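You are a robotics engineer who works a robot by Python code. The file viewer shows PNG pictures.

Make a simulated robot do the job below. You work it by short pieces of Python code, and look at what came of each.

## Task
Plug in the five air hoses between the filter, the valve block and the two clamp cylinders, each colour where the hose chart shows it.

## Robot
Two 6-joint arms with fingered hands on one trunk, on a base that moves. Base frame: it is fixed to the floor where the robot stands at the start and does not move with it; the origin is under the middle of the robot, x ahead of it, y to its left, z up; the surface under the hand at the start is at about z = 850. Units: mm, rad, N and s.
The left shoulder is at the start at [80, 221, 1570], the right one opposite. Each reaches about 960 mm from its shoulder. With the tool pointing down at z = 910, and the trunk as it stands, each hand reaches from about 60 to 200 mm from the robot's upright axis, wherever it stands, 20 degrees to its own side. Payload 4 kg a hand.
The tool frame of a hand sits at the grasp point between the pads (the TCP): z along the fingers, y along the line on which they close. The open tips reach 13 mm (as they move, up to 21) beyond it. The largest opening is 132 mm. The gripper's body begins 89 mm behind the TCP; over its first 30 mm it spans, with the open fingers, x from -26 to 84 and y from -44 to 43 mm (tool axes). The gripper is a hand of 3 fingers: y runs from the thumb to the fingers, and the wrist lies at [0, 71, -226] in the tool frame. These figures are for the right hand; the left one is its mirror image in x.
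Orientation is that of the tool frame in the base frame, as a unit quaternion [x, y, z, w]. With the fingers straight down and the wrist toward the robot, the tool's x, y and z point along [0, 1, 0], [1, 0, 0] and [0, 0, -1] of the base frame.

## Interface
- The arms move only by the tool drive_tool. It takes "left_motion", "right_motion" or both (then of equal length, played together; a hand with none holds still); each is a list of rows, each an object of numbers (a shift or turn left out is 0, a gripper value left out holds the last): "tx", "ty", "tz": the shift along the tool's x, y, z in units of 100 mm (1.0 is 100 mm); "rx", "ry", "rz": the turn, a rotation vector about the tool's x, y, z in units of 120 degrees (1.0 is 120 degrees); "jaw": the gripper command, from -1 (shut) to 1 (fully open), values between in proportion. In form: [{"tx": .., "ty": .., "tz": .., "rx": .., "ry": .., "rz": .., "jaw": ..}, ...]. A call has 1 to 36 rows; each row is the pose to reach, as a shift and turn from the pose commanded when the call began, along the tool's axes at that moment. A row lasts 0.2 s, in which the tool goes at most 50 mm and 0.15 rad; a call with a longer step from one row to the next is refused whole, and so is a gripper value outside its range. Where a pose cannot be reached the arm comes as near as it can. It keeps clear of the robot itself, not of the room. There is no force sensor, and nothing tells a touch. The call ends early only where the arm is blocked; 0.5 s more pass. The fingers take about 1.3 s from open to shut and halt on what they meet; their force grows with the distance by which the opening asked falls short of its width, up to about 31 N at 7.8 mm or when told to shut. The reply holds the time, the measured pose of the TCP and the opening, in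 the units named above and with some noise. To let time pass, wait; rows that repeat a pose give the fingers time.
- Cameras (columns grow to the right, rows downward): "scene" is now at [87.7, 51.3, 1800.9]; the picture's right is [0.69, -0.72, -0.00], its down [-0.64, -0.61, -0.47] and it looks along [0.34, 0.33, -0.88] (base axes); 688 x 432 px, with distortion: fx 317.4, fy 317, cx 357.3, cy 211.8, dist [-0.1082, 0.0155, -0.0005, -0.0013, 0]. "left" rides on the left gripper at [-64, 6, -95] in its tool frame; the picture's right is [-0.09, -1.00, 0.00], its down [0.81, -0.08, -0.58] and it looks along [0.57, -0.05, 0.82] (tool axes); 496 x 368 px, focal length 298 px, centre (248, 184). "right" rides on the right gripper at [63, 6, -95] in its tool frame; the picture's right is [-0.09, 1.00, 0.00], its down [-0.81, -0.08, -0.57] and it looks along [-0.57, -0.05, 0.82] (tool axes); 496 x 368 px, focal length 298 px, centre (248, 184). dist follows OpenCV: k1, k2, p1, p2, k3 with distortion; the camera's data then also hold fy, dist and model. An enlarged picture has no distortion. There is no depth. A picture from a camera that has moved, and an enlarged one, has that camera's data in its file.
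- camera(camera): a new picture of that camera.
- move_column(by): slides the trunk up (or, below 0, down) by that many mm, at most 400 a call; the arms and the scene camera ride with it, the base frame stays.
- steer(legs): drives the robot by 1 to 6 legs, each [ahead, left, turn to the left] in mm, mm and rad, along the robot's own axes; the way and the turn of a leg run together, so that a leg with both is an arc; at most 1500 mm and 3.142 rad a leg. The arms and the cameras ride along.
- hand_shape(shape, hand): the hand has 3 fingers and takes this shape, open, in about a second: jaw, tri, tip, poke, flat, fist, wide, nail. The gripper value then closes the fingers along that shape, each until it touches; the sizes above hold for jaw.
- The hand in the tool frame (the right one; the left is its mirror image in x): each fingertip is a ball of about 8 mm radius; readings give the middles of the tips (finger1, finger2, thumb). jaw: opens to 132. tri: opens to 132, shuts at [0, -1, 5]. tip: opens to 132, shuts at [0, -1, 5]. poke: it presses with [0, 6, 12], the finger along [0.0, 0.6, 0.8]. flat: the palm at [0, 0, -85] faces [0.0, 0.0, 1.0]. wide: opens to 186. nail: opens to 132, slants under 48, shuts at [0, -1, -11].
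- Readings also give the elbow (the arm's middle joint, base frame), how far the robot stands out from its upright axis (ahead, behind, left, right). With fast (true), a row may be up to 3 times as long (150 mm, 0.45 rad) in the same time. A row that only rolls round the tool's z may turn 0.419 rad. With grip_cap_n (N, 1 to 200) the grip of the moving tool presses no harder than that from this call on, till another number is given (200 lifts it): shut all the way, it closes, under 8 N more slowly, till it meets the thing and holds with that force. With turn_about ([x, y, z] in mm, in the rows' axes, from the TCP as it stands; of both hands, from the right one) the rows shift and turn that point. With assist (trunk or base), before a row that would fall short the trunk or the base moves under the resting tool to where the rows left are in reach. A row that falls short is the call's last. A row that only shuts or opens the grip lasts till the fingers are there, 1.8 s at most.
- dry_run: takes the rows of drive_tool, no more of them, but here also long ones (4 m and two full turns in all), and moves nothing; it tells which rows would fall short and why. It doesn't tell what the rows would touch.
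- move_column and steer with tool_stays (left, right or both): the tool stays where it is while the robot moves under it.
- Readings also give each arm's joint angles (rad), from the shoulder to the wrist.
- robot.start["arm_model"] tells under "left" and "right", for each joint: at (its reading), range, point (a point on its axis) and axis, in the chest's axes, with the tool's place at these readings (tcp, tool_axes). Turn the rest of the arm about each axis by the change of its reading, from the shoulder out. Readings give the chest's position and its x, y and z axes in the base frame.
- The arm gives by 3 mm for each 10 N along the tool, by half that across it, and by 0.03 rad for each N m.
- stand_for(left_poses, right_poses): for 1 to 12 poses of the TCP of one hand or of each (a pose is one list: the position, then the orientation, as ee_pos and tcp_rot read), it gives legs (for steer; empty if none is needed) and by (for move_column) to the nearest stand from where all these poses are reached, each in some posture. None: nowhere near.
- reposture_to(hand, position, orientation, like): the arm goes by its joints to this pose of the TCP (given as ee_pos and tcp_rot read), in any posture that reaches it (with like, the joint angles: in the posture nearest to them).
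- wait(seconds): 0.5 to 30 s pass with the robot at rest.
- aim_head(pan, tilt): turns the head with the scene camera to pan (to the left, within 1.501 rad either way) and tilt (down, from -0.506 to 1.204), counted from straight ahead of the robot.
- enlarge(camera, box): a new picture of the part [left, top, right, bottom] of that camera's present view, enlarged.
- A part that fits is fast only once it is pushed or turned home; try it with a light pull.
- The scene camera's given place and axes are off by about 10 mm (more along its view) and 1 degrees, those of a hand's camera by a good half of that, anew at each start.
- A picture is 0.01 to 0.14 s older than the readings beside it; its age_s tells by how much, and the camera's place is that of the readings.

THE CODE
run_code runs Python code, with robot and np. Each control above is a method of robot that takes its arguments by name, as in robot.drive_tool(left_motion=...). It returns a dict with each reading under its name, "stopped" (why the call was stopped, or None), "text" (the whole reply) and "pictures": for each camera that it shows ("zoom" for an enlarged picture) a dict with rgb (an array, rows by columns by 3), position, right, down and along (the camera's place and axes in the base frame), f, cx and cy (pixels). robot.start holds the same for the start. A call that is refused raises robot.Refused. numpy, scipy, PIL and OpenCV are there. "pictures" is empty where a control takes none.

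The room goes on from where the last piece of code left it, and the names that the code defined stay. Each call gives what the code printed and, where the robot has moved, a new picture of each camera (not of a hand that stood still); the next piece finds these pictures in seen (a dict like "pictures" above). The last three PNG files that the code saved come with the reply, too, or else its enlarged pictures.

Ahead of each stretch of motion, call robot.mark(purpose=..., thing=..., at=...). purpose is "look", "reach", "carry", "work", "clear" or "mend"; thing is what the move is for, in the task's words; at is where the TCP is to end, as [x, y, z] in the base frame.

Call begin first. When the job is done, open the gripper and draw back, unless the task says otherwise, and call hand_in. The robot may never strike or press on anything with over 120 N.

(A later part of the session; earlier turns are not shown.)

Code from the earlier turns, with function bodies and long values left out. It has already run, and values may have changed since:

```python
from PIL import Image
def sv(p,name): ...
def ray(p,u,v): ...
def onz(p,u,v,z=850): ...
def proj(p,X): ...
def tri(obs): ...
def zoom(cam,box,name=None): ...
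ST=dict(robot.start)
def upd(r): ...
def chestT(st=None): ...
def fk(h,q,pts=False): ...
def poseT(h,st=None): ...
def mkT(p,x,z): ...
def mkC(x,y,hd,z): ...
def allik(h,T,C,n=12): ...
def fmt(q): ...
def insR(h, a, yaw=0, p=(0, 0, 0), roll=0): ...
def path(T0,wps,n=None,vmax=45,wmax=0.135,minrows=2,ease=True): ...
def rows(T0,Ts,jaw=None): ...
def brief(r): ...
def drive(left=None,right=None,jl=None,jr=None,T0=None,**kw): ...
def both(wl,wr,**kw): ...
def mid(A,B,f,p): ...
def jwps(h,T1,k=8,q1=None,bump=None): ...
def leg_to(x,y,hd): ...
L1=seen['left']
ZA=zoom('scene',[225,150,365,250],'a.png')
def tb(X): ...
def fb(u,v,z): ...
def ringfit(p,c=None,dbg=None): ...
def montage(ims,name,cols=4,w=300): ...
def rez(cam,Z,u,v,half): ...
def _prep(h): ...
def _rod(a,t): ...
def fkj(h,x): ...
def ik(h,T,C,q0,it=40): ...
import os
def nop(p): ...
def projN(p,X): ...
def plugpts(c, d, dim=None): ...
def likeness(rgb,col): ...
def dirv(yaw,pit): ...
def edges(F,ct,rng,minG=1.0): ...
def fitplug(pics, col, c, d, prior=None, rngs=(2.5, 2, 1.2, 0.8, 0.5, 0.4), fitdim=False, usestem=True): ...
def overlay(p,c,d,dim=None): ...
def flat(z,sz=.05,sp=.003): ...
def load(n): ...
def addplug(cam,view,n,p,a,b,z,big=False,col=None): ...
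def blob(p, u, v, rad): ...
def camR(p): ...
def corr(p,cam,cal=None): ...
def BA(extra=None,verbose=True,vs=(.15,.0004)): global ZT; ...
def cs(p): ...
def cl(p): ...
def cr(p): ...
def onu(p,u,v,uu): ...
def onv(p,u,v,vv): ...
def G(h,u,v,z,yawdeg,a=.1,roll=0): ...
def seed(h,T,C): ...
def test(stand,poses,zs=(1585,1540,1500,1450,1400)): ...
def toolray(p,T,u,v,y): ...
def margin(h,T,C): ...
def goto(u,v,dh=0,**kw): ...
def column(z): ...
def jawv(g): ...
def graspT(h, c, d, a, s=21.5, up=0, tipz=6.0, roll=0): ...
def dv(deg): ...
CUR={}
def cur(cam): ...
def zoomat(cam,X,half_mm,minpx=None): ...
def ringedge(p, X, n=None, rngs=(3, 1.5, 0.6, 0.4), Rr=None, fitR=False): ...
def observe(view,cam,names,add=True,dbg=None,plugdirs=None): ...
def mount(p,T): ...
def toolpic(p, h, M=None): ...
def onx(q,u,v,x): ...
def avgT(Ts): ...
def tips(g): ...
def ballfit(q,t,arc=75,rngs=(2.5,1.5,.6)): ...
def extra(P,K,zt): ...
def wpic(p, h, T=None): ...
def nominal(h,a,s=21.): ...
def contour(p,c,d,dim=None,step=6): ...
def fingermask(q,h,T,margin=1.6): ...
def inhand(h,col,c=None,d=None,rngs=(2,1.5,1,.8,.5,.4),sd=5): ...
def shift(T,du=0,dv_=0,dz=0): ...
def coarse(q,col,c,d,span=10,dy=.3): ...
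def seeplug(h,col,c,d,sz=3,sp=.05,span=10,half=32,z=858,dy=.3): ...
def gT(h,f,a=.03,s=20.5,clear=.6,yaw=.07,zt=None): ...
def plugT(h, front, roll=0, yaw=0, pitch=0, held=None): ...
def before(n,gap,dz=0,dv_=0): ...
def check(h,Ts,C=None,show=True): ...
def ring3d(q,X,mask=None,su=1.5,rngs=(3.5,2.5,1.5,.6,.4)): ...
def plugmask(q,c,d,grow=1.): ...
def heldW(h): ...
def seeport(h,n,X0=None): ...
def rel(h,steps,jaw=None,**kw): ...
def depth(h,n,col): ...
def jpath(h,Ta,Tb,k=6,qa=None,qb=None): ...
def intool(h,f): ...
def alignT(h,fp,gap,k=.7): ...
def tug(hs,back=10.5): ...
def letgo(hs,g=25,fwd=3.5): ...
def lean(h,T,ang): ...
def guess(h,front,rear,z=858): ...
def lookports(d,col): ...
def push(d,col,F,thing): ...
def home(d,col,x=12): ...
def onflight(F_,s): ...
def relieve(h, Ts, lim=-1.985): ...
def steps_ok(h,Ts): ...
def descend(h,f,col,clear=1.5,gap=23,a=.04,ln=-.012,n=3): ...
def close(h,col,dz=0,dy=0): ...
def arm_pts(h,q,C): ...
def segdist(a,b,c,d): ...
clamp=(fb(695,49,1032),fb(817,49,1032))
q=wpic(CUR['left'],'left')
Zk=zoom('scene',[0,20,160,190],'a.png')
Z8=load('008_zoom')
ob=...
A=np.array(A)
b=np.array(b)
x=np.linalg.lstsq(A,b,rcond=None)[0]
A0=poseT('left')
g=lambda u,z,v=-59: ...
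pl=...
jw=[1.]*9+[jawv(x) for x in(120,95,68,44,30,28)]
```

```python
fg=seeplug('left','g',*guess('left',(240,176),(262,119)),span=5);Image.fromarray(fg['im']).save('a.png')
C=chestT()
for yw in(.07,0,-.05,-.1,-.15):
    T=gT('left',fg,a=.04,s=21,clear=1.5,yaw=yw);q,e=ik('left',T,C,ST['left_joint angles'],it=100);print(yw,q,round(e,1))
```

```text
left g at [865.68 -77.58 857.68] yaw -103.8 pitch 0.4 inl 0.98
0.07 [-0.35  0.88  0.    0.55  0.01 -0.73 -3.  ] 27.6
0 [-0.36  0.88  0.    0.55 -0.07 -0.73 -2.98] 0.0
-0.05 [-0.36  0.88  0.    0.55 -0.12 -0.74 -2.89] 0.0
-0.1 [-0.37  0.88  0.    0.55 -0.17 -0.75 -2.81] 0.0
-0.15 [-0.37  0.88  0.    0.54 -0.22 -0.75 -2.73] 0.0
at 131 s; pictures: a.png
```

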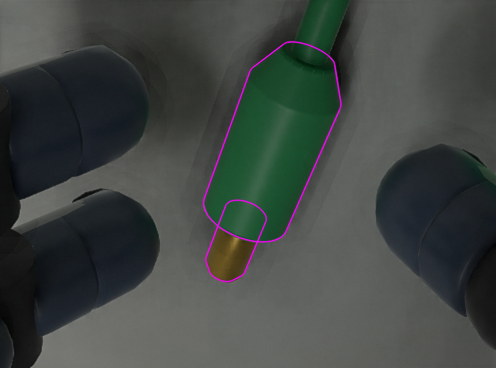

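```python
T=lean('left',gT('left',fg,a=.04,s=21,clear=1.8,yaw=-.015),-.01)
T1=mid(poseT('left'),T,.8,T[:3,3]+[0,0,12]);p=path(poseT('left'),[T1,T],n=4);Q=check('left',p)
robot.mark(purpose='reach',thing='green hose',at=T[:3,3].tolist())
drive(left=p,jl=jawv(24))
fg=seeplug('left','g',fg['c'],fg['d'],span=2.5);intool('left',fg);Image.fromarray(fg['im']).save('a.png')
```

```text
left n 4 maxerr 0.0 elbow 0.58 wrist -0.85 -0.74 roll -2.95 -2.69
t 132.7 stopped None
  left [814.6, 309.3, 864.9] gap 23.9 q [-0.365, 0.841, 0.0, 0.632, -0.098, -0.766, -2.936]
  right [640.7, -203.5, 1029.4] gap 27.1 q [0.552, -0.086, 0.0, 2.515, -0.428, -1.747, -2.227]
  err left [-0.92 -1.95 -0.11] [0.001, -0.005, -0.006]
left g at [864.47 -79.03 857.59] yaw -103.7 pitch 0.2 inl 0.97
left front [20.89  0.38  8.05] yaw 0.019 axis [0.21 7.77] [-0.02  7.4 ] [-0.25  7.02] tips over table: by plug 1.73 tip z 851.27
at 133 s; pictures: scene, left, a.png
```

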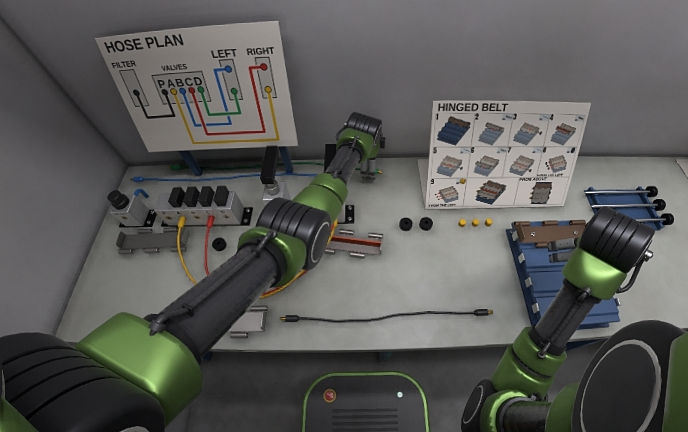

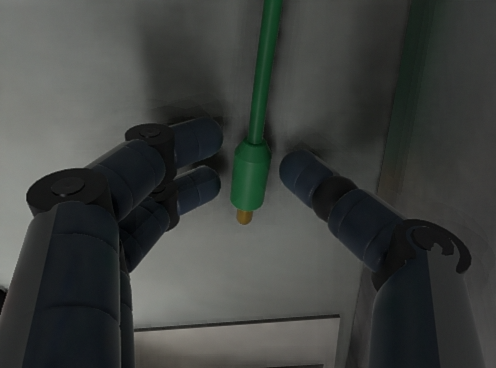

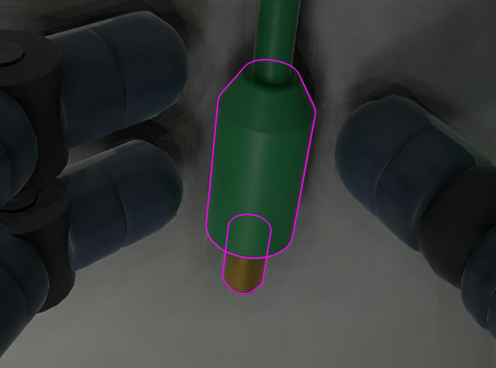

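```python
close('left','g',-.7)
```

```text
t 134.8 stopped None
  left [815.4, 310.3, 864.0] gap 10.3 q [-0.363, 0.845, 0.0, 0.621, -0.096, -0.759, -2.936]
  right [640.7, -203.5, 1029.5] gap 27.1 q [0.552, -0.086, 0.0, 2.515, -0.429, -1.747, -2.227]
  err left [ 0.8  1.  -0.2] [-0.0, 0.003, -0.0]
[[-12.9, 12.5, 4.5], [12.6, 13.3, 4.5], [-0.2, -10.7, 3.2]]
left front [20.99  0.72  6.6 ] pitch a 0.038 yaw -0.069 axis at front finger/thumb/rear [1.35 6.26] [2.18 5.8 ] [3.02 5.34] inl 0.9 49
at 135 s; pictures: scene, left, a.png
```

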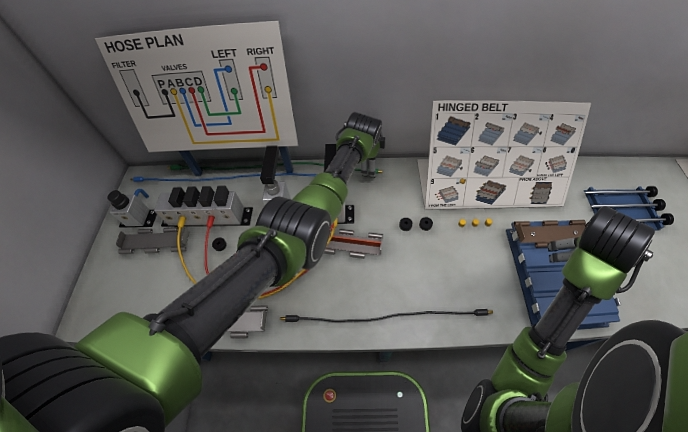

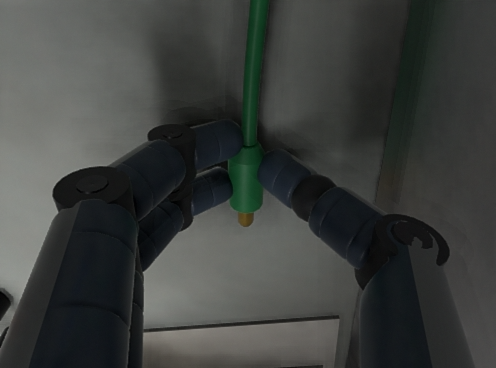

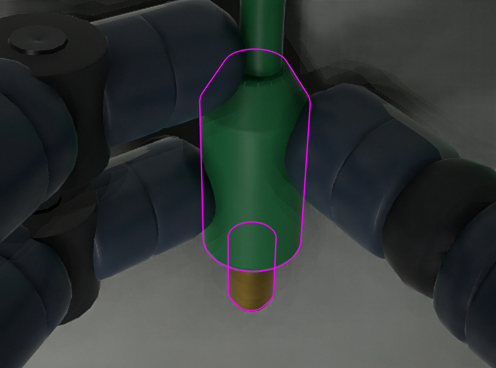

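```python
def hang(h,u,v,z,th,ph,yawdeg):
    # stem along heading yaw, pitched up by th; hand swung by ph about the stem (ph>0: fingers to the stem's left)
    f=dv(yawdeg);up=np.array([0,0,1.]);th=np.radians(th);ph=np.radians(ph)
    x=f*np.cos(th)+up*np.sin(th);z_=(f*np.sin(th)-up*np.cos(th))*np.cos(ph)+np.cross(up,f)*np.sin(ph)
    return mkT(fb(u,v,z),x if h=='left' else -x,z_)
A0=poseT('left');A1=shift(A0,0,0,4)
W1=[hang('left',868,-62,925,8,15,-98),hang('left',872,-75,1005,35,35,-94),hang('left',877,-95,1165,58,55,-92)]
W2=[hang('left',880,-112,1400,84,72,-90)]
pl=[A1]+path(A1,W1,vmax=32,wmax=.11);pl2=path(W1[-1],W2,vmax=35,wmax=.11);Q=check('left',pl+pl2);C=chestT()
print([round(segdist(*arm_pts('left',q,C)[1:],*clamp)) for q in Q]);print([tb(arm_pts('left',q,C)[2]).round().tolist() for q in Q[::3]])
assert Q[:,6].min()>-2.99 and Q[:,5].max()<-.1
robot.mark(purpose='carry',thing='green hose',at=W2[-1][:3,3].tolist())
r=drive(left=pl);print(ST['left_fingertips'])
Image.fromarray(inhand('left','g')).save('a.png')
z=zoom('scene',[130,120,400,230],'b.png')
```

```text
left n 25 maxerr 0.0 elbow 0.6 wrist -1.19 -0.52 roll -2.94 -1.08
[96, 92, 93, 95, 96, 95, 93, 91, 91, 96, 108, 124, 143, 161, 174, 179, 190, 207, 223, 237, 248, 258, 267, 273, 275]
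[[801.0, -34.0, 1093.0], [748.0, -17.0, 1122.0], [715.0, 10.0, 1126.0], [687.0, 19.0, 1125.0], [663.0, -5.0, 1165.0], [654.0, -27.0, 1203.0], [648.0, -52.0, 1266.0], [644.0, -85.0, 1344.0], [644.0, -110.0, 1400.0]]
t 137.7 stopped stopped in row 13 (left hand): the arm was blocked; the commanded pose is now the measured one
  left [830.6, 292.9, 1018.9] gap 10.8 q [-0.314, 0.41, 0.0, 1.466, -0.065, -0.464, -2.379]
  right [639.6, -202.1, 1029.0] gap 27.1 q [0.553, -0.087, 0.0, 2.517, -0.428, -1.745, -2.227]
  err left [  -6.17   13.66 -146.1 ] [-0.381, -0.164, 0.291]
time: 137.7
left_ee_pos: [830.6, 292.9, 1018.9]
left_tcp_rot: [0.776, -0.449, 0.441, -0.053]
left_finger_gap: 10.8
left_shape: jaw
left_fingertips: [[-12.9, 12.5, 4.5], [12.6, 13.3, 4.5], [0.2, -10.8, 2.1]]
left_joint angles: [-0.314, 0.41, 0.0, 1.466, -0.065, -0.464, -2.379]
left_elbow: [282.1, 285.2, 1059.1]
right_ee_pos: [639.6, -202.1, 1029.0]
right_tcp_rot: [-0.211, 0.962, 0.036, 0.17]
right_finger_gap: 27.1
right_shape: jaw
right_fingertips: [[12.6, 20.1, 4.5], [-11.6, 21.0, 5.2], [-0.4, -22.2, 4.5]]
right_joint angles: [0.553, -0.087, 0.0, 2.517, -0.428, -1.745, -2.227]
right_elbow: [285.7, -141.0, 1006.9]
left joints allow a turn about the tool's z of: [0.175, -5.76]
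trunk travel left (down, up): [-638.0, 202.0]
robot x, y, heading: [121.2, 28.8, 0.42]
stands out: [790.0, 290.0, 310.0, 492.0]
chest position: [119.5, 30.1, 1385.6]
chest axes: [[0.9106, 0.4133, -0.0021], [-0.4133, 0.9106, 0.0007], [0.0022, 0.0002, 1.0]]
head pan, tilt: [0.0, 1.002]
stopped in row 13 (left hand): the arm was blocked; the commanded pose is now the measured one
[[-12.9, 12.5, 4.5], [12.6, 13.3, 4.5], [0.2, -10.8, 2.1]]
left front [21.45  0.68  7.23] pitch a 0.036 yaw -0.082 axis at front finger/thumb/rear [1.46 6.89] [2.45 6.45] [3.44 6.01] inl 0.96 53
at 138 s; pictures: scene, left, a.png, b.png
```

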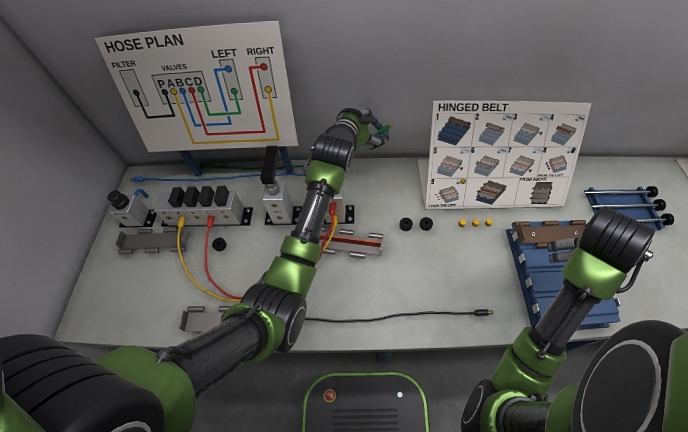

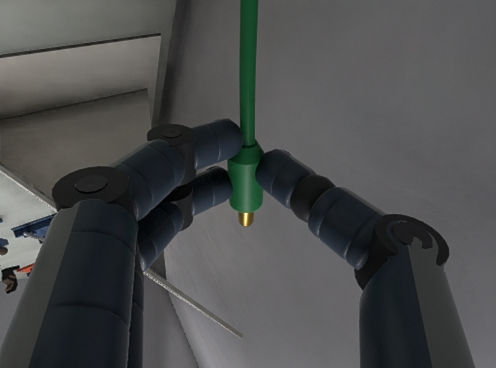

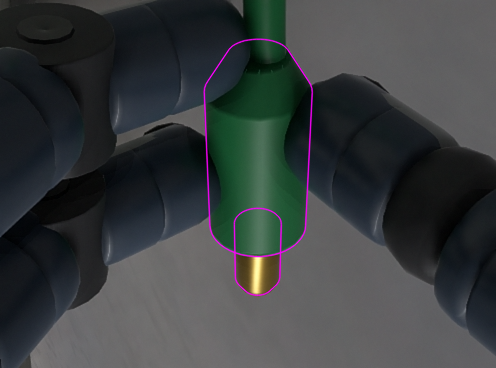

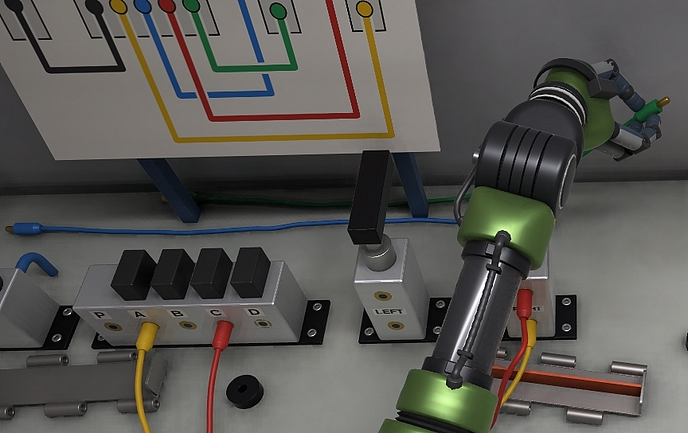

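```python
z1=zoom('scene',[175,152,225,184],'a.png')
z2=zoom('scene',[275,110,375,215],'b.png')
C=chestT();q=np.array(ST['left_joint angles']);F_,P=fk('left',q,True)
print([tb(C[:3,:3]@p+C[:3,3]).round().tolist() for p in P]);print('wrist axis',tb(np.cross(P[5]-P[4],P[6]-P[5])/np.linalg.norm(np.cross(P[5]-P[4],P[6]-P[5]))@C[:3,:3].T))
print([tb(T[:3,3]).round().tolist() for T in pl[8:15]],tb(ST['left_ee_pos']))
```

```text
[[197.0, 197.0, 1490.0], [197.0, 197.0, 1386.0], [239.0, 183.0, 1283.0], [372.0, 140.0, 1058.0], [482.0, 103.0, 1054.0], [693.0, 34.0, 1124.0], [759.0, 14.0, 1113.0]]
wrist axis [0.29 0.95 0.06]
[[871.0, -73.0, 994.0], [872.0, -76.0, 1013.0], [873.0, -80.0, 1039.0], [874.0, -83.0, 1069.0], [875.0, -87.0, 1100.0], [876.0, -91.0, 1132.0], [877.0, -94.0, 1156.0]] [ 877.09  -80.02 1018.9 ]
at 138 s; pictures: a.png, b.png
```

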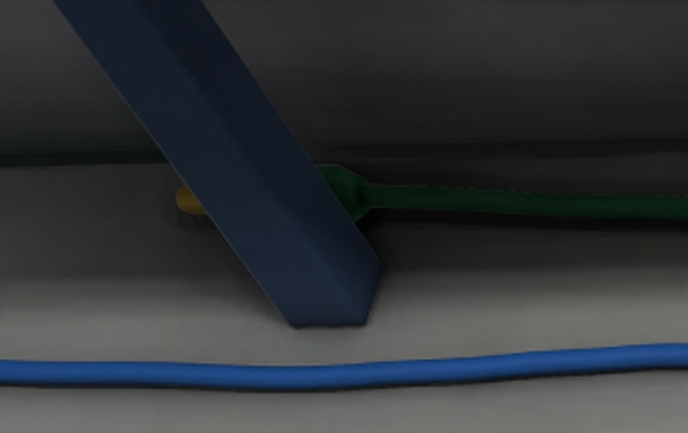

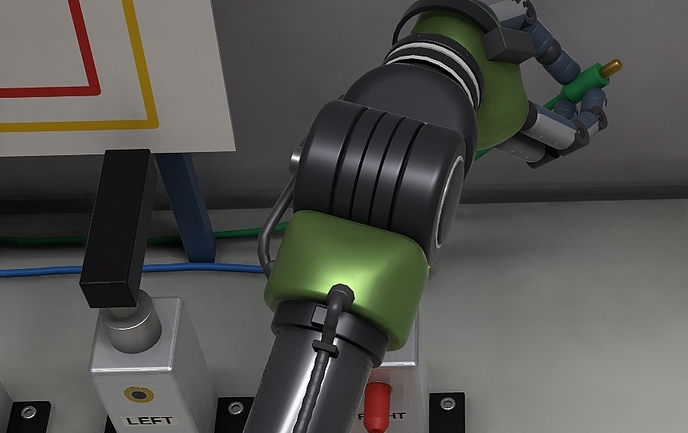

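```python
BOX={'clampR':([694,36,1018],[819,62,1045]),'rodR':([694,33,980],[728,66,1020]),'cylR':([686,25,850],[750,74,981]),
'clampL':([694,186,1018],[819,212,1045]),'rodL':([694,183,980],[728,216,1020]),'cylL':([686,175,850],[750,224,981]),
'valves':([686,322,850],[750,536,943]),'solenoids':([694,332,943],[745,485,990]),'filter':([686,625,850],[790,673,942]),'knob':([694,630,942],[738,668,995]),
'back':([940,-2000,0],[1100,2000,3000]),'side':([-2000,782,0],[2000,900,3000]),'legR':([870,185,850],[895,206,1100]),'legL':([870,488,850],[895,510,1100]),
'trayR':([578,-84,850],[667,125,883]),'trayL':([605,460,850],[678,668,884]),'jig':([440,-640,850],[700,-375,905]),'table':([348,-2000,800],[930,776,850])}
SLAB={'chart':((838,1003),(932,1308),(135,577)),'beltchart':((726,852),(884,1122),(-628,-203))}
def spheres(h,T,q,C,g=None):
    g=ST[h+'_finger_gap'] if g is None else g;m=-1 if h=='left' else 1;t=8+g/2;k=np.interp(g,[10,32,132],[31,39,70]);k2=np.interp(g,[10,32,132],[45,51,58])
    S=[('cam',(70*m,6,-101),21),('cam',(55*m,6,-128),13),('cam',(45*m,6,-112),13),('box',(-37*m,2,-123),16),('palm',(0,20,-110),27),('palm',(0,-20,-110),27),('palm',(0,8,-140),32),('flange',(0,25,-172),35),('flange',(0,45,-195),42)]
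    for x,s in((12,1),(-12,1),(0,-1)):
        S+=[('tip',(x,s*t,5),8.5),('finger',(x,s*k,-17),10.5),('finger',(x,s*k2,-48),11.5),('finger',(x,s*40,-72),11.5)]
    out=[(n,T[:3,:3]@np.array(p,float)+T[:3,3],r) for n,p,r in S]
    F_,P=fk(h,q,True);P=P@C[:3,:3].T+C[:3,3];ax=np.cross(P[5]-P[4],P[6]-P[5]);ax/=np.linalg.norm(ax)+1e-9
    out+=[('wrist',P[5]+ax*s,52) for s in(-25,25)]+[('forearm',P[4]+(P[5]-P[4])*f,48) for f in(0,.25,.5,.75)]+[('elbow',P[3],85)]+[('upper',P[1]+(P[3]-P[1])*f,75) for f in(.3,.6)]
    return out
def clearance(h,Ts,C=None,q0=None,g=None,skip=(),thr=25,other=None):
    C=chestT() if C is None else C;q=np.array(ST[h+'_joint angles']) if q0 is None else q0;best={};Q=[];E=[]
    if other is not None and not isinstance(other,list):other=[other]*len(Ts)
    for i,T in enumerate(Ts):
        q,e=ik(h,T,C,q,it=80);Q.append(q);E.append(e)
        for n,X,r in spheres(h,T,q,C,g):
            x=tb(X);ds={}
            for k,(lo,hi) in BOX.items():
                d=np.maximum(np.array(lo)-x,x-np.array(hi));ds[k]=(np.linalg.norm(np.maximum(d,0)) if d.max()>0 else d.max())-r
            for k,(a,b,(v0,v1)) in SLAB.items():
                a=np.array(a,float);b=np.array(b,float);p=x[[0,2]];f=np.clip((p-a)@(b-a)/((b-a)@(b-a)),0,1);ds[k]=np.hypot(np.linalg.norm(p-a-f*(b-a)),max(v0-x[1],x[1]-v1,0))-r-3
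            if other is not None: ds['other arm']=min(np.linalg.norm(X-Y)-r-r2 for _,Y,r2 in other[i])
            for k,d in ds.items():
                if k not in skip and d<thr and d<best.get((n,k),(1e9,))[0]:best[(n,k)]=(round(float(d)),i)
    Q=np.array(Q);print(h,'n',len(Ts),'ikerr',round(max(E),1),'elbow',Q[:,3].min().round(2),Q[:,3].max().round(2),'q4',Q[:,4].min().round(2),Q[:,4].max().round(2),'wrist',Q[:,5].min().round(2),Q[:,5].max().round(2),'roll',Q[:,6].min().round(2),Q[:,6].max().round(2),'| near:',sorted(best.items(),key=lambda a:a[1])[:7]);return Q
def armS(h): return spheres(h,poseT(h),np.array(ST[h+'_joint angles']),chestT())
clearance('left',pl,q0=np.array([-0.363,0.845,0,0.621,-0.096,-0.759,-2.936]),skip=('table',))
clearance('left',[poseT('left')])
A0=poseT('left');T1=shift(A0,6,-38,4)
W1=[T1,hang('left',882,-125,1100,52,45,-92),hang('left',882,-120,1250,72,62,-90),hang('left',882,-115,1400,86,72,-90)]
pl=path(A0,W1,vmax=32,wmax=.11);Q=clearance('left',pl,other=armS('right'))
```

```text
left n 16 ikerr 0.0 elbow 0.56 1.66 q4 -0.86 -0.1 wrist -0.81 -0.52 roll -2.93 -1.41 | near: [(('cam', 'clampR'), (-18, 8)), (('finger', 'back'), (14, 0)), (('wrist', 'clampR'), (16, 0)), (('forearm', 'clampR'), (18, 1)), (('palm', 'back'), (23, 0))]
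left n 1 ikerr 0.0 elbow 1.44 1.44 q4 -0.06 -0.06 wrist -0.45 -0.45 roll -2.38 -2.38 | near: [(('cam', 'clampR'), (-12, 0))]
Traceback (most recent call last):
  File "code105", line 37, in <module>
    pl=path(A0,W1,vmax=32,wmax=.11);Q=clearance('left',pl,other=armS('right'))
                                      ~~~~~~~~~^^^^^^^^^^^^^^^^^^^^^^^^^^^^^^^
  File "code105", line 28, in clearance
    if other is not None: ds['other arm']=min(np.linalg.norm(X-Y)-r-r2 for _,Y,r2 in other[i])
                                          ~~~^^^^^^^^^^^^^^^^^^^^^^^^^^^^^^^^^^^^^^^^^^^^^^^^^
  File "code105", line 28, in <genexpr>
    if other is not None: ds['other arm']=min(np.linalg.norm(X-Y)-r-r2 for _,Y,r2 in other[i])
                                                             ~^~
numpy._core._exceptions._UFuncNoLoopError: ufunc 'subtract' did not contain a loop with signature matching types (dtype('float64'), dtype('<U1')) -> None
at 138 s; pictures: none, as the robot has not moved
```

```python
print([(n,tb(X).round().tolist()) for n,X,r in armS('left') if n=='cam'])
pl=path(A0,W1,vmax=32,wmax=.11);Q=clearance('left',pl,other=[armS('right')]*len(pl))
for k in(1,2,3):clearance('left',pl[k:],q0=Q[k],thr=30)
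```

```text
[('cam', [827.0, 31.0, 1033.0]), ('cam', [810.0, 36.0, 1059.0]), ('cam', [818.0, 19.0, 1055.0])]
left n 15 ikerr 0.0 elbow 1.38 1.66 q4 -1.11 -0.13 wrist -1.2 -0.43 roll -2.31 -1.03 | near: [(('cam', 'clampR'), (3, 0))]
left n 14 ikerr 0.0 elbow 1.38 1.66 q4 -1.11 -0.28 wrist -1.2 -0.43 roll -2.14 -1.03 | near: [(('cam', 'clampR'), (25, 0))]
left n 13 ikerr 0.0 elbow 1.43 1.66 q4 -1.11 -0.47 wrist -1.2 -0.46 roll -1.9 -1.03 | near: []
left n 12 ikerr 0.0 elbow 1.48 1.66 q4 -1.11 -0.6 wrist -1.2 -0.53 roll -1.72 -1.03 | near: []
at 138 s; pictures: none, as the robot has not moved
```

```python
W1=[T1,hang('left',884,-125,1100,52,45,-92),hang('left',886,-120,1290,75,64,-90)]
pl=path(A0,W1,vmax=32,wmax=.11);Q=clearance('left',pl)
robot.mark(purpose='carry',thing='green hose',at=W1[-1][:3,3].tolist())
r=drive(left=pl);print(ST['left_fingertips'])
Image.fromarray(inhand('left','g')).save('a.png')
z=zoom('scene',[200,90,420,228],'b.png')
```

```text
left n 12 ikerr 0.0 elbow 1.37 1.65 q4 -1.05 -0.13 wrist -0.96 -0.43 roll -2.32 -1.1 | near: [(('cam', 'clampR'), (2, 0))]
t 141.1 stopped None
  left [858.9, 259.4, 1288.0] gap 10.9 q [-0.572, 0.641, 0.0, 1.639, -1.094, -0.993, -1.103]
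  right [640.5, -202.8, 1028.6] gap 27.1 q [0.55, -0.086, 0.0, 2.515, -0.429, -1.747, -2.225]
  err left [ 3.53 -0.87 -2.  ] [0.029, -0.022, 0.013]
[[-12.9, 12.5, 4.5], [12.6, 13.3, 4.5], [0.2, -10.8, 2.1]]
left front [21.59  0.61  8.13] pitch a 0.049 yaw -0.08 axis at front finger/thumb/rear [1.38 7.66] [2.34 7.06] [3.31 6.47] inl 0.9 49
at 141 s; pictures: scene, left, a.png, b.png
```

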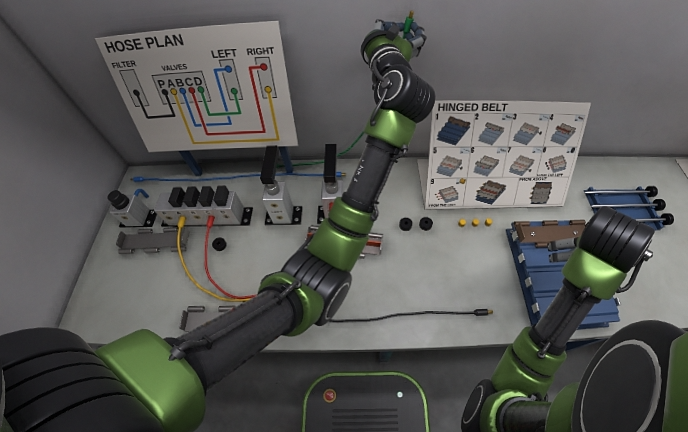

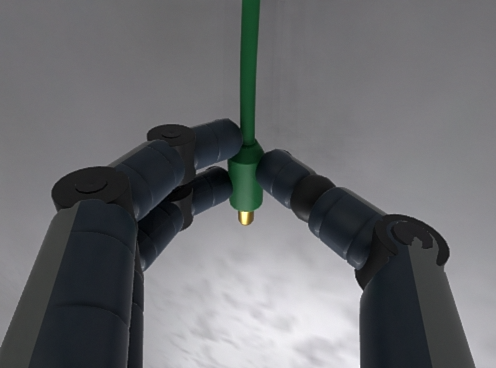

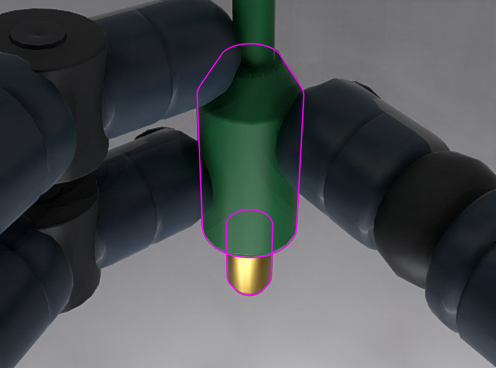

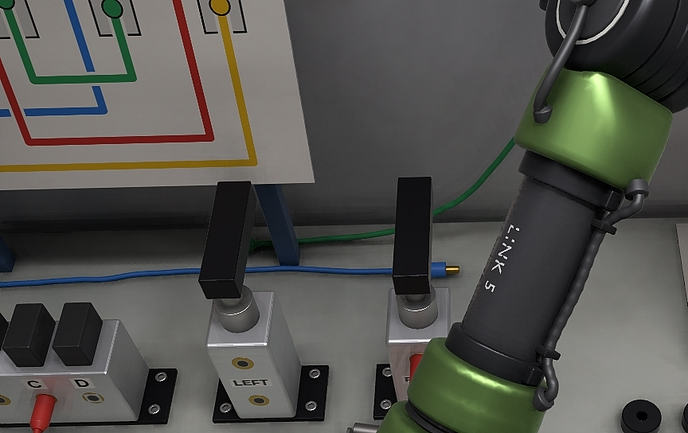

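```python
z=zoom('scene',[262,152,312,184],'a.png')
for uu in(895,905,912):
    W1=[hang('left',uu,-120,1330,80,72,-90),hang('left',uu,-118,1410,86,78,-90)]
    pl=path(poseT('left'),W1,vmax=25,wmax=.11);Q=clearance('left',pl,thr=35)
```

```text
left n 7 ikerr 0.0 elbow 1.53 1.61 q4 -1.24 -1.12 wrist -1.25 -1.02 roll -1.06 -0.95 | near: [(('tip', 'back'), (28, 3))]
left n 7 ikerr 0.0 elbow 1.49 1.6 q4 -1.24 -1.12 wrist -1.24 -1.01 roll -1.06 -0.93 | near: [(('tip', 'back'), (18, 3)), (('finger', 'back'), (31, 2))]
left n 7 ikerr 0.0 elbow 1.46 1.59 q4 -1.24 -1.12 wrist -1.23 -1.0 roll -1.06 -0.92 | near: [(('tip', 'back'), (11, 3)), (('finger', 'back'), (24, 2))]
at 141 s; pictures: a.png
```

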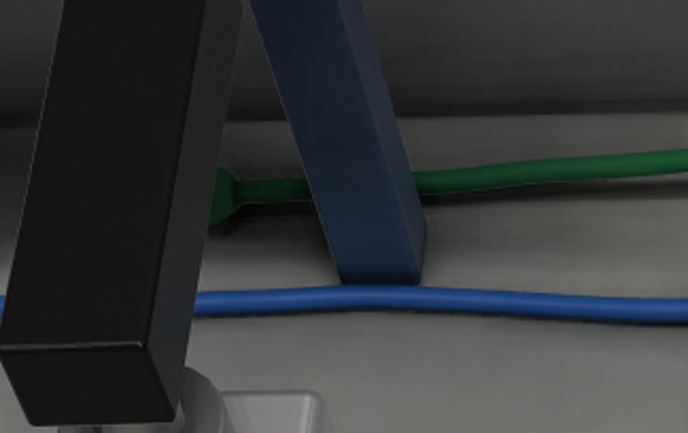

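```python
W1=[hang('left',898,-120,1330,80,72,-90),hang('left',898,-118,1420,86,78,-90)]
pl=path(poseT('left'),W1,vmax=25,wmax=.11)
robot.mark(purpose='carry',thing='green hose',at=W1[-1][:3,3].tolist())
r=drive(left=pl);print(ST['left_fingertips'])
Image.fromarray(inhand('left','g')).save('a.png')
z=zoom('scene',[260,110,420,210],'b.png')
```

```text
t 143.6 stopped None
  left [864.5, 268.1, 1420.5] gap 10.9 q [-0.628, 0.911, 0.0, 1.529, -1.236, -1.26, -0.967]
  right [640.6, -202.9, 1028.6] gap 27.1 q [0.55, -0.086, 0.0, 2.515, -0.429, -1.747, -2.225]
  err left [-0.94  1.01  0.5 ] [-0.001, 0.003, -0.009]
[[-12.9, 12.5, 4.5], [12.6, 13.3, 4.5], [0.2, -10.8, 2.1]]
left front [21.58  0.58  8.33] pitch a 0.053 yaw -0.08 axis at front finger/thumb/rear [1.35 7.82] [2.32 7.18] [3.28 6.54] inl 0.92 50
at 144 s; pictures: scene, left, a.png, b.png
```

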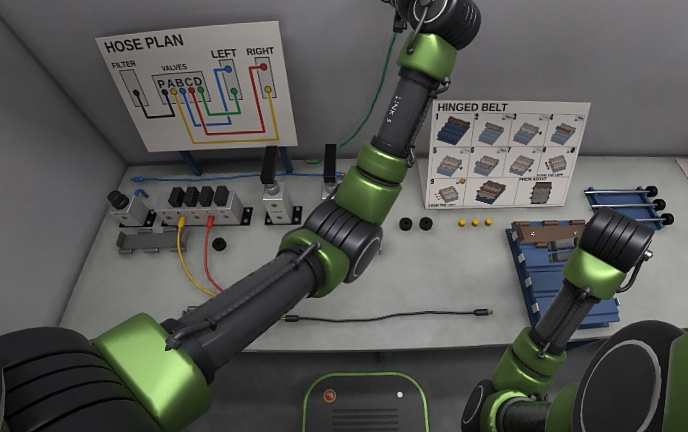

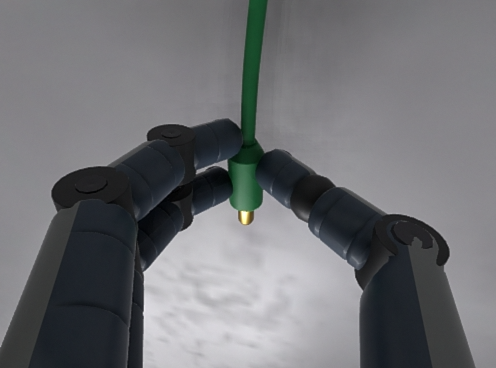

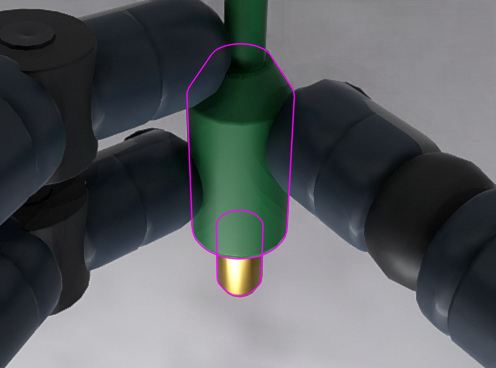

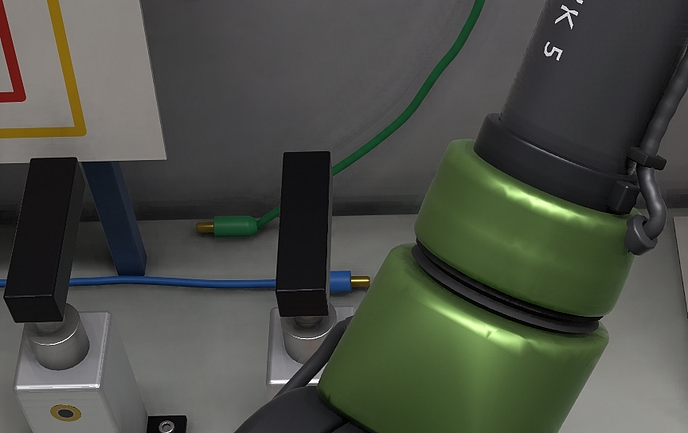

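```python
robot.mark(purpose='carry',thing='green hose',at=shift(poseT('left'),0,0,200)[:3,3].tolist())
r=column(1586);print(tb(ST['left_ee_pos']),ST['left_fingertips'])
Image.fromarray(inhand('left','g')).save('a.png')
z=zoom('scene',[290,90,450,215],'b.png')
```

```text
chest [120.5, 28.6, 1585.9] None
[ 898.02 -116.9  1621.9 ] [[-12.9, 12.5, 4.5], [12.6, 13.3, 4.5], [-0.3, -9.7, 2.3]]
left front [21.22  0.66  7.83] pitch a 0.057 yaw -0.086 axis at front finger/thumb/rear [1.46 7.3 ] [2.49 6.62] [3.52 5.93] inl 0.96 47
at 147 s; pictures: scene, right, left, a.png, b.png
```

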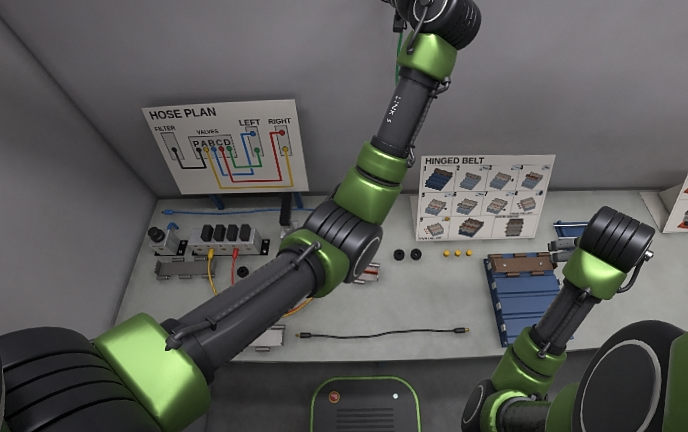

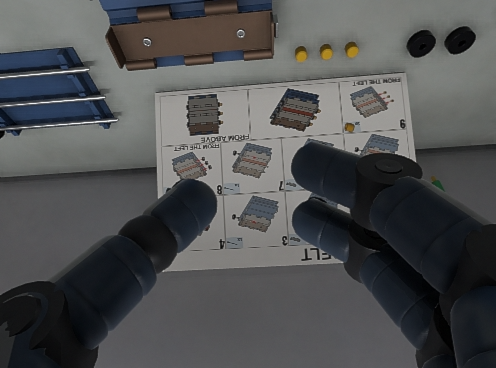

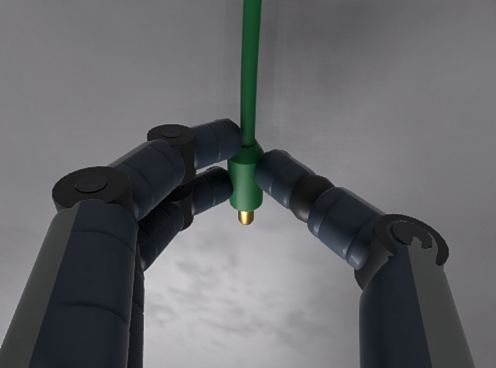

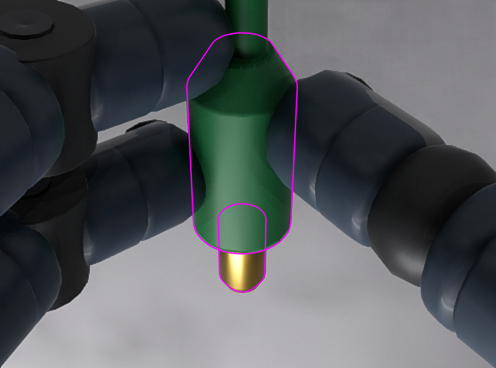

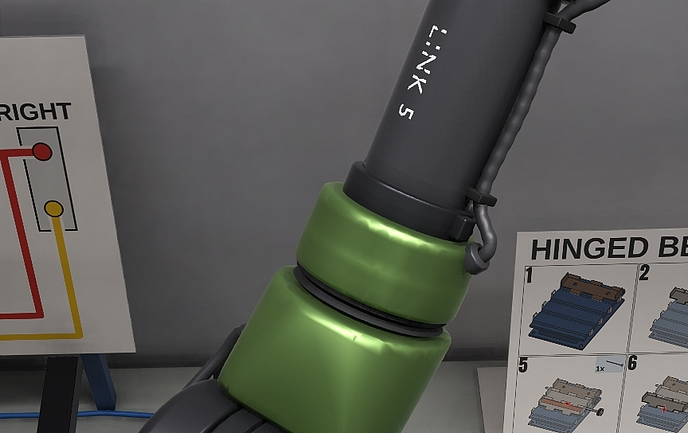

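```python
def HT(h,u,v,z,x,zz):
    x=fb(*x);x/=np.linalg.norm(x);zz=fb(*zz);zz=zz-x*(zz@x);return mkT(fb(u,v,z),x if h=='left' else -x,zz)
A0=poseT('left')
Wa=[HT('left',720,-130,1620,(0,0,1),(.8,-.6,0)),HT('left',575,-185,1605,(0,0,1),(.55,-.83,0)),HT('left',545,-215,1565,(0,0,1),(.5,-.87,0))]
pa=path(A0,Wa,vmax=32,wmax=.11);Qa=clearance('left',pa,other=[armS('right')]*len(pa),thr=60)
TL=plugT('left',before('D',11,2.5))
Wb=[HT('left',541,-180,1500,(0,.1,1),(.58,-.8,0)),HT('left',535,10,1335,(.05,.35,1),(.88,-.45,0)),HT('left',532,175,1170,(.3,.5,1),(1,-.1,-.3)),HT('left',555,300,1025,(.75,.45,.55),(.5,0,-1)),mid(TL,TL,0,fb(605,342,945)),TL]
pb=path(Wa[-1],Wb,vmax=42,wmax=.125);Qb=clearance('left',pb,q0=Qa[-1],other=[armS('right')]*len(pb),thr=40)
print(robot.dry_run(left_motion=rows(A0,pa+pb[1::2]))['text'][:600]);Image.fromarray(np.zeros((8,8,3),np.uint8)).save('a.png')
```

```text
left n 14 ikerr 0.0 elbow 1.6 2.49 q4 -1.18 -0.6 wrist -1.44 -1.25 roll -1.48 -1.01 | near: [(('tip', 'back'), (43, 0)), (('finger', 'back'), (57, 0))]
left n 28 ikerr 0.0 elbow 1.26 2.52 q4 -1.29 -0.64 wrist -1.42 -1.14 roll -1.73 -0.02 | near: [(('tip', 'valves'), (27, 27)), (('finger', 'valves'), (28, 27)), (('box', 'solenoids'), (35, 27)), (('palm', 'solenoids'), (39, 27))]
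every row is in reach
left fingertips at the last pose, as now bent (base frame): [[429.0, 570.0, 906.0], [452.0, 576.0, 907.0], [433.0, 594.0, 910.0]]
at 150 s; pictures: scene, a.png
```

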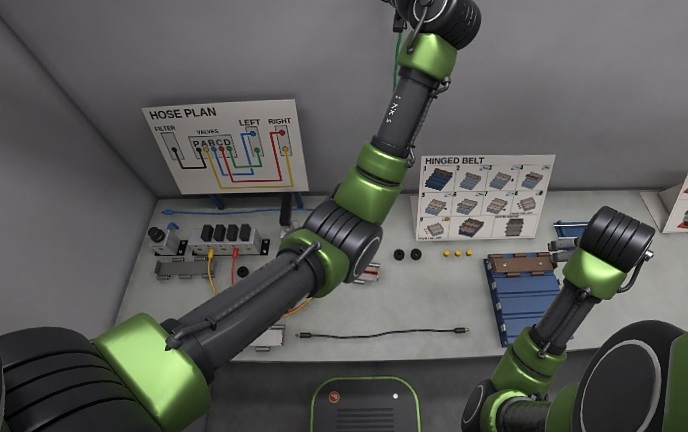

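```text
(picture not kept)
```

```python
robot.mark(purpose='carry',thing='green hose',at=Wa[-1][:3,3].tolist())
r=drive(left=path(poseT('left'),Wa,vmax=32,wmax=.11));print(ST['left_fingertips'])
Image.fromarray(inhand('left','g')).save('a.png')
```

```text
t 153.3 stopped None
  left [584.0, 33.2, 1565.1] gap 10.5 q [-0.977, 0.367, 0.0, 2.489, -0.654, -1.342, -1.403]
  right [639.4, -203.6, 1229.6] gap 27.1 q [0.55, -0.08, 0.0, 2.513, -0.431, -1.751, -2.227]
  err left [-1.01  1.43  0.1 ] [0.004, -0.007, 0.004]
[[-12.9, 12.5, 4.5], [12.6, 13.3, 4.5], [-0.3, -9.7, 2.3]]
left front [21.44  0.72  7.89] pitch a 0.032 yaw -0.088 axis at front finger/thumb/rear [1.55 7.59] [2.61 7.21] [3.68 6.83] inl 0.94 49
at 153 s; pictures: scene, left, a.png
```

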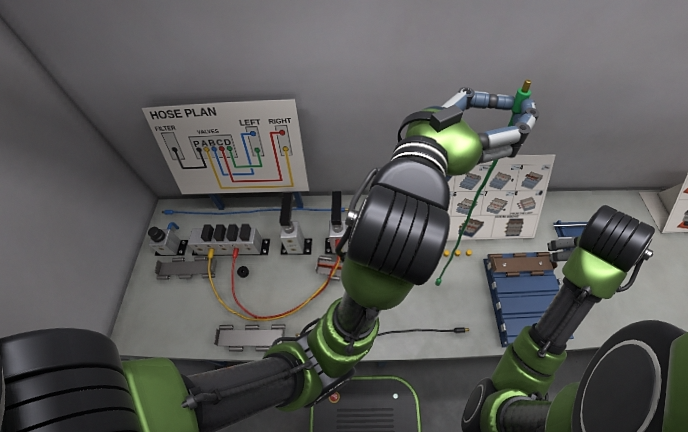

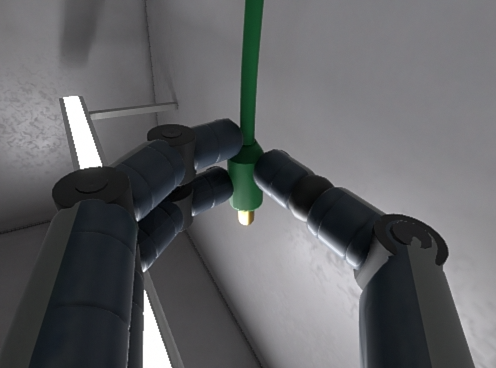

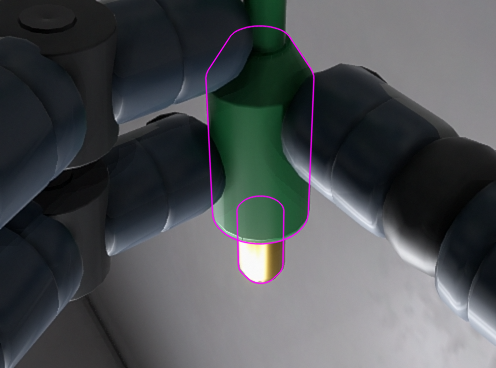

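```python
TL=plugT('left',before('D',11,2))
Wb=[HT('left',543,-200,1515,(0,.08,1),(.55,-.83,0)),HT('left',535,0,1335,(.05,.35,1),(.88,-.45,0)),HT('left',532,170,1170,(.3,.5,1),(1,-.1,-.3)),HT('left',555,297,1025,(.75,.45,.55),(.5,0,-1)),mid(TL,TL,0,fb(605,342,940)),TL]
pb=path(poseT('left'),Wb,vmax=42,wmax=.125);print(len(pb))
robot.mark(purpose='carry',thing='green hose',at=TL[:3,3].tolist())
r=drive(left=pb);print(ST['left_fingertips'])
F=lookports({'left':'D'},'g')
```

```text
29
t 159.8 stopped None
  left [440.8, 580.7, 908.3] gap 0.0 q [0.18, 0.175, 0.0, 1.25, -0.695, -1.265, -1.658]
  right [639.8, -201.8, 1231.8] gap 27.1 q [0.55, -0.082, 0.0, 2.515, -0.431, -1.751, -2.227]
  err left [ 4.64 -2.35 -1.66] [-0.009, 0.002, -0.002]
[[-11.7, 0.5, 2.3], [12.5, -0.3, 1.9], [-0.7, 0.6, 0.2]]
left front [22.65  4.71  6.51] pitch a -0.022 yaw -0.091 axis at front finger/thumb/rear [5.68 6.75] [6.78 7.02] [7.89 7.28] inl 0.71 7
left D port [686.81 344.61 900.04] vs map [ 0.56 -0.94 -0.7 ] inl 0.97 34 | port - tip [ 7.52  7.14 -3.32] plug yaw,pitch 0.006 0.055
at 160 s; pictures: scene, left, a.png
```

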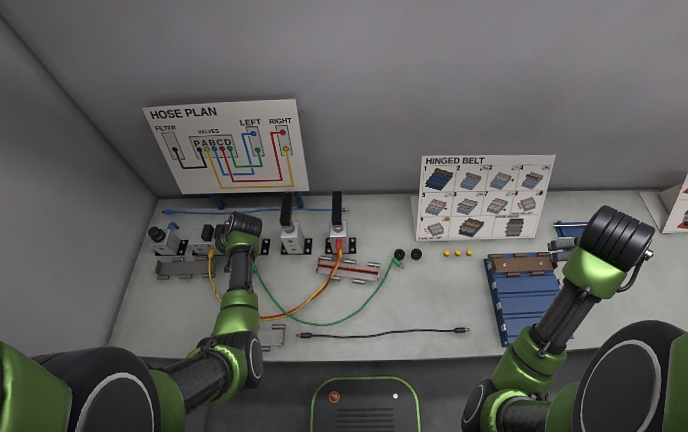

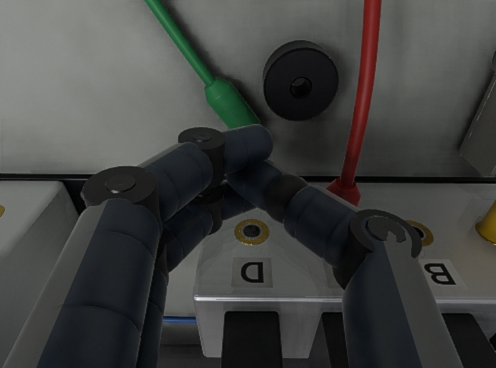

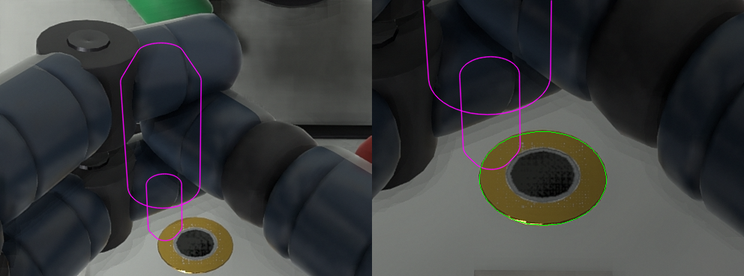

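```python
z=zoom('scene',[365,235,435,285],'a.png')
z2=zoom('left',[150,10,370,175],'b.png')
ga=seeplug('scene','g',*guess('scene',(401,264.5),(394,259.5)),sz=.05,sp=.003,half=40)
q=wpic(CUR['left'],'left');print('near end',tb(onz(q,213,84,858)),tb(onz(q,243,124,858)),'roller',tb(onz(q,300,86,862)),tb(onz(q,263,86,862)))
Image.fromarray(ga['im']).save('c.png')
```

```text
scene g at [ 638.81 -144.85  857.99] yaw -137.4 pitch 0.1 inl 0.62
near end [623.82 324.41 858.  ] [645.94 339.49 858.  ] roller [623.19 367.95 862.  ] [623.29 349.63 862.  ]
at 160 s; pictures: a.png, b.png, c.png
```

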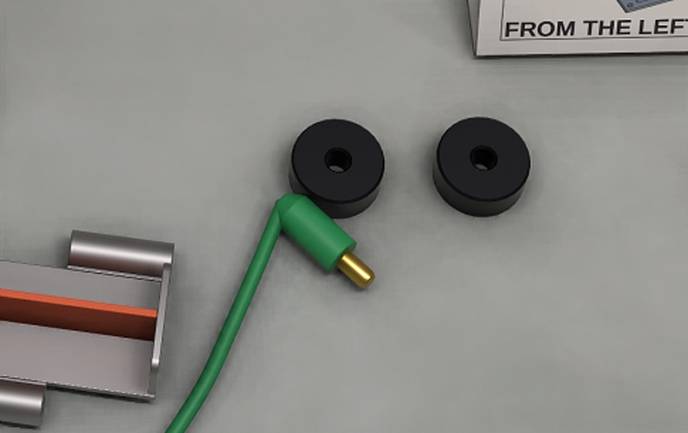

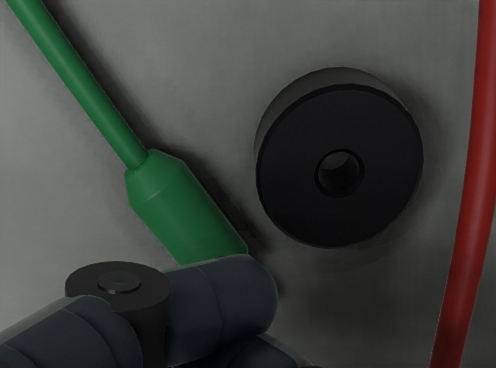

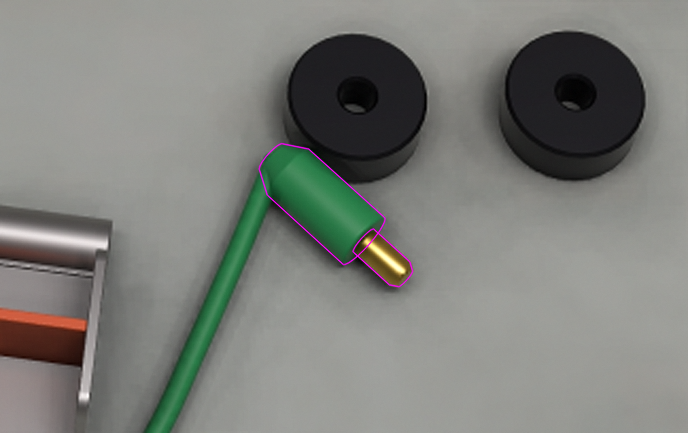

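```python
gb=seeplug('left','g',fb(650.5,342,858),dv(34),span=2.5,dy=.15)
c=tb(gb['c']);d=tb(gb['d']);d[2]=0;d/=np.linalg.norm(d);nl=np.array([-d[1],d[0],0]);yw=np.degrees(np.arctan2(d[1],d[0]))
th=c-35*d+17*nl;print('thumb',th,'to roller',np.linalg.norm(th[:2]-[623.2,368]))
p=th-24*nl;g=lambda p,z,y=yw:G('left',p[0],p[1],z,y,a=.03)
A0=poseT('left');p2=p-24*nl;p3=c-21*d-20*nl
pl=path(A0,[mid(A0,g(p,890),.7,fb(p[0]+4,p[1]+3,897)),g(p,880),g(p,865.5)],n=7)+path(g(p,865.5),[g(p2,865.5)],n=4)+path(g(p2,865.5),[g(p2+3*nl,878),g(p3,884,yw-3)],n=4)
Q=clearance('left',pl,g=30,skip=('table',))
robot.mark(purpose='mend',thing='green hose',at=pl[-1][:3,3].tolist())
Image.fromarray(gb['im']).save('a.png')
```

```text
left g at [648.9  342.27 858.3 ] yaw 35.8 pitch -0.5 inl 0.99
thumb [610.57 335.59 858.3 ] to roller 34.78693824153206
left n 15 ikerr 0.0 elbow 0.81 1.22 q4 -0.7 -0.6 wrist -1.62 -1.31 roll -1.58 -0.9 | near: [(('wrist', 'clampL'), (-12, 10)), (('wrist', 'rodL'), (10, 10)), (('box', 'solenoids'), (12, 14)), (('flange', 'clampL'), (16, 10)), (('tip', 'valves'), (20, 14)), (('flange', 'rodL'), (25, 10))]
at 160 s; pictures: a.png
```

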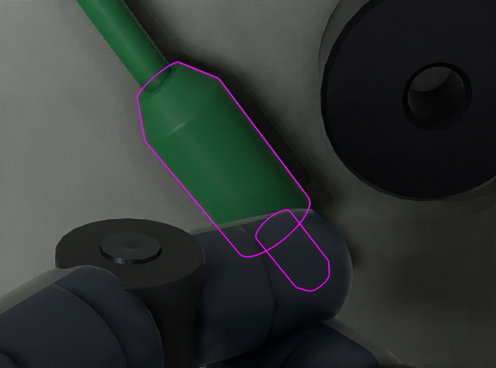

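```python
y2=20;nl2=np.array([-np.sin(np.radians(y2)),np.cos(np.radians(y2)),0]);p=th-21*nl2;p2=p-16*nl;p3=c-21*d-12*nl
g=lambda p,z,y=y2:G('left',p[0],p[1],z,y,a=.06)
pl=path(A0,[mid(A0,g(p,890),.7,fb(p[0]+6,p[1]+6,897)),g(p,880),g(p,866)],n=6)+path(g(p,866),[g(p2,866)],n=3)+path(g(p2,866),[g(p2+3*nl,878),g(p3,884,yw-8)],n=4)
Q=clearance('left',pl,g=24,skip=('table',))
robot.mark(purpose='mend',thing='green hose',at=pl[-1][:3,3].tolist())
r=drive(left=pl,jl=jawv(24))
gb=seeplug('left','g',fb(*(c-11*nl)),dv(yw-3),span=7.5);intool('left',gb);Image.fromarray(gb['im']).save('a.png')
```

```text
left n 13 ikerr 0.0 elbow 0.99 1.23 q4 -0.71 -0.66 wrist -1.54 -1.3 roll -1.6 -1.07 | near: [(('wrist', 'clampL'), (12, 12)), (('box', 'solenoids'), (18, 12)), (('tip', 'valves'), (22, 12)), (('finger', 'valves'), (25, 12))]
t 163.9 stopped None
  left [448.2, 555.7, 883.1] gap 23.3 q [0.113, 0.286, 0.0, 1.012, -0.667, -1.55, -1.077]
  right [640.1, -201.7, 1231.7] gap 27.1 q [0.55, -0.082, 0.0, 2.515, -0.431, -1.751, -2.227]
  err left [ 0.98 -1.73 -0.9 ] [0.006, -0.004, 0.004]
left g at [654.76 335.6  859.52] yaw 34.9 pitch -0.2 inl 0.97
left front [20.58 -7.95 24.82] yaw -0.127 axis [-6.85 24.3 ] [-5.3  23.58] [-3.76 22.85] tips over table: by plug 17.75 tip z 869.32
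at 164 s; pictures: scene, left, a.png
```

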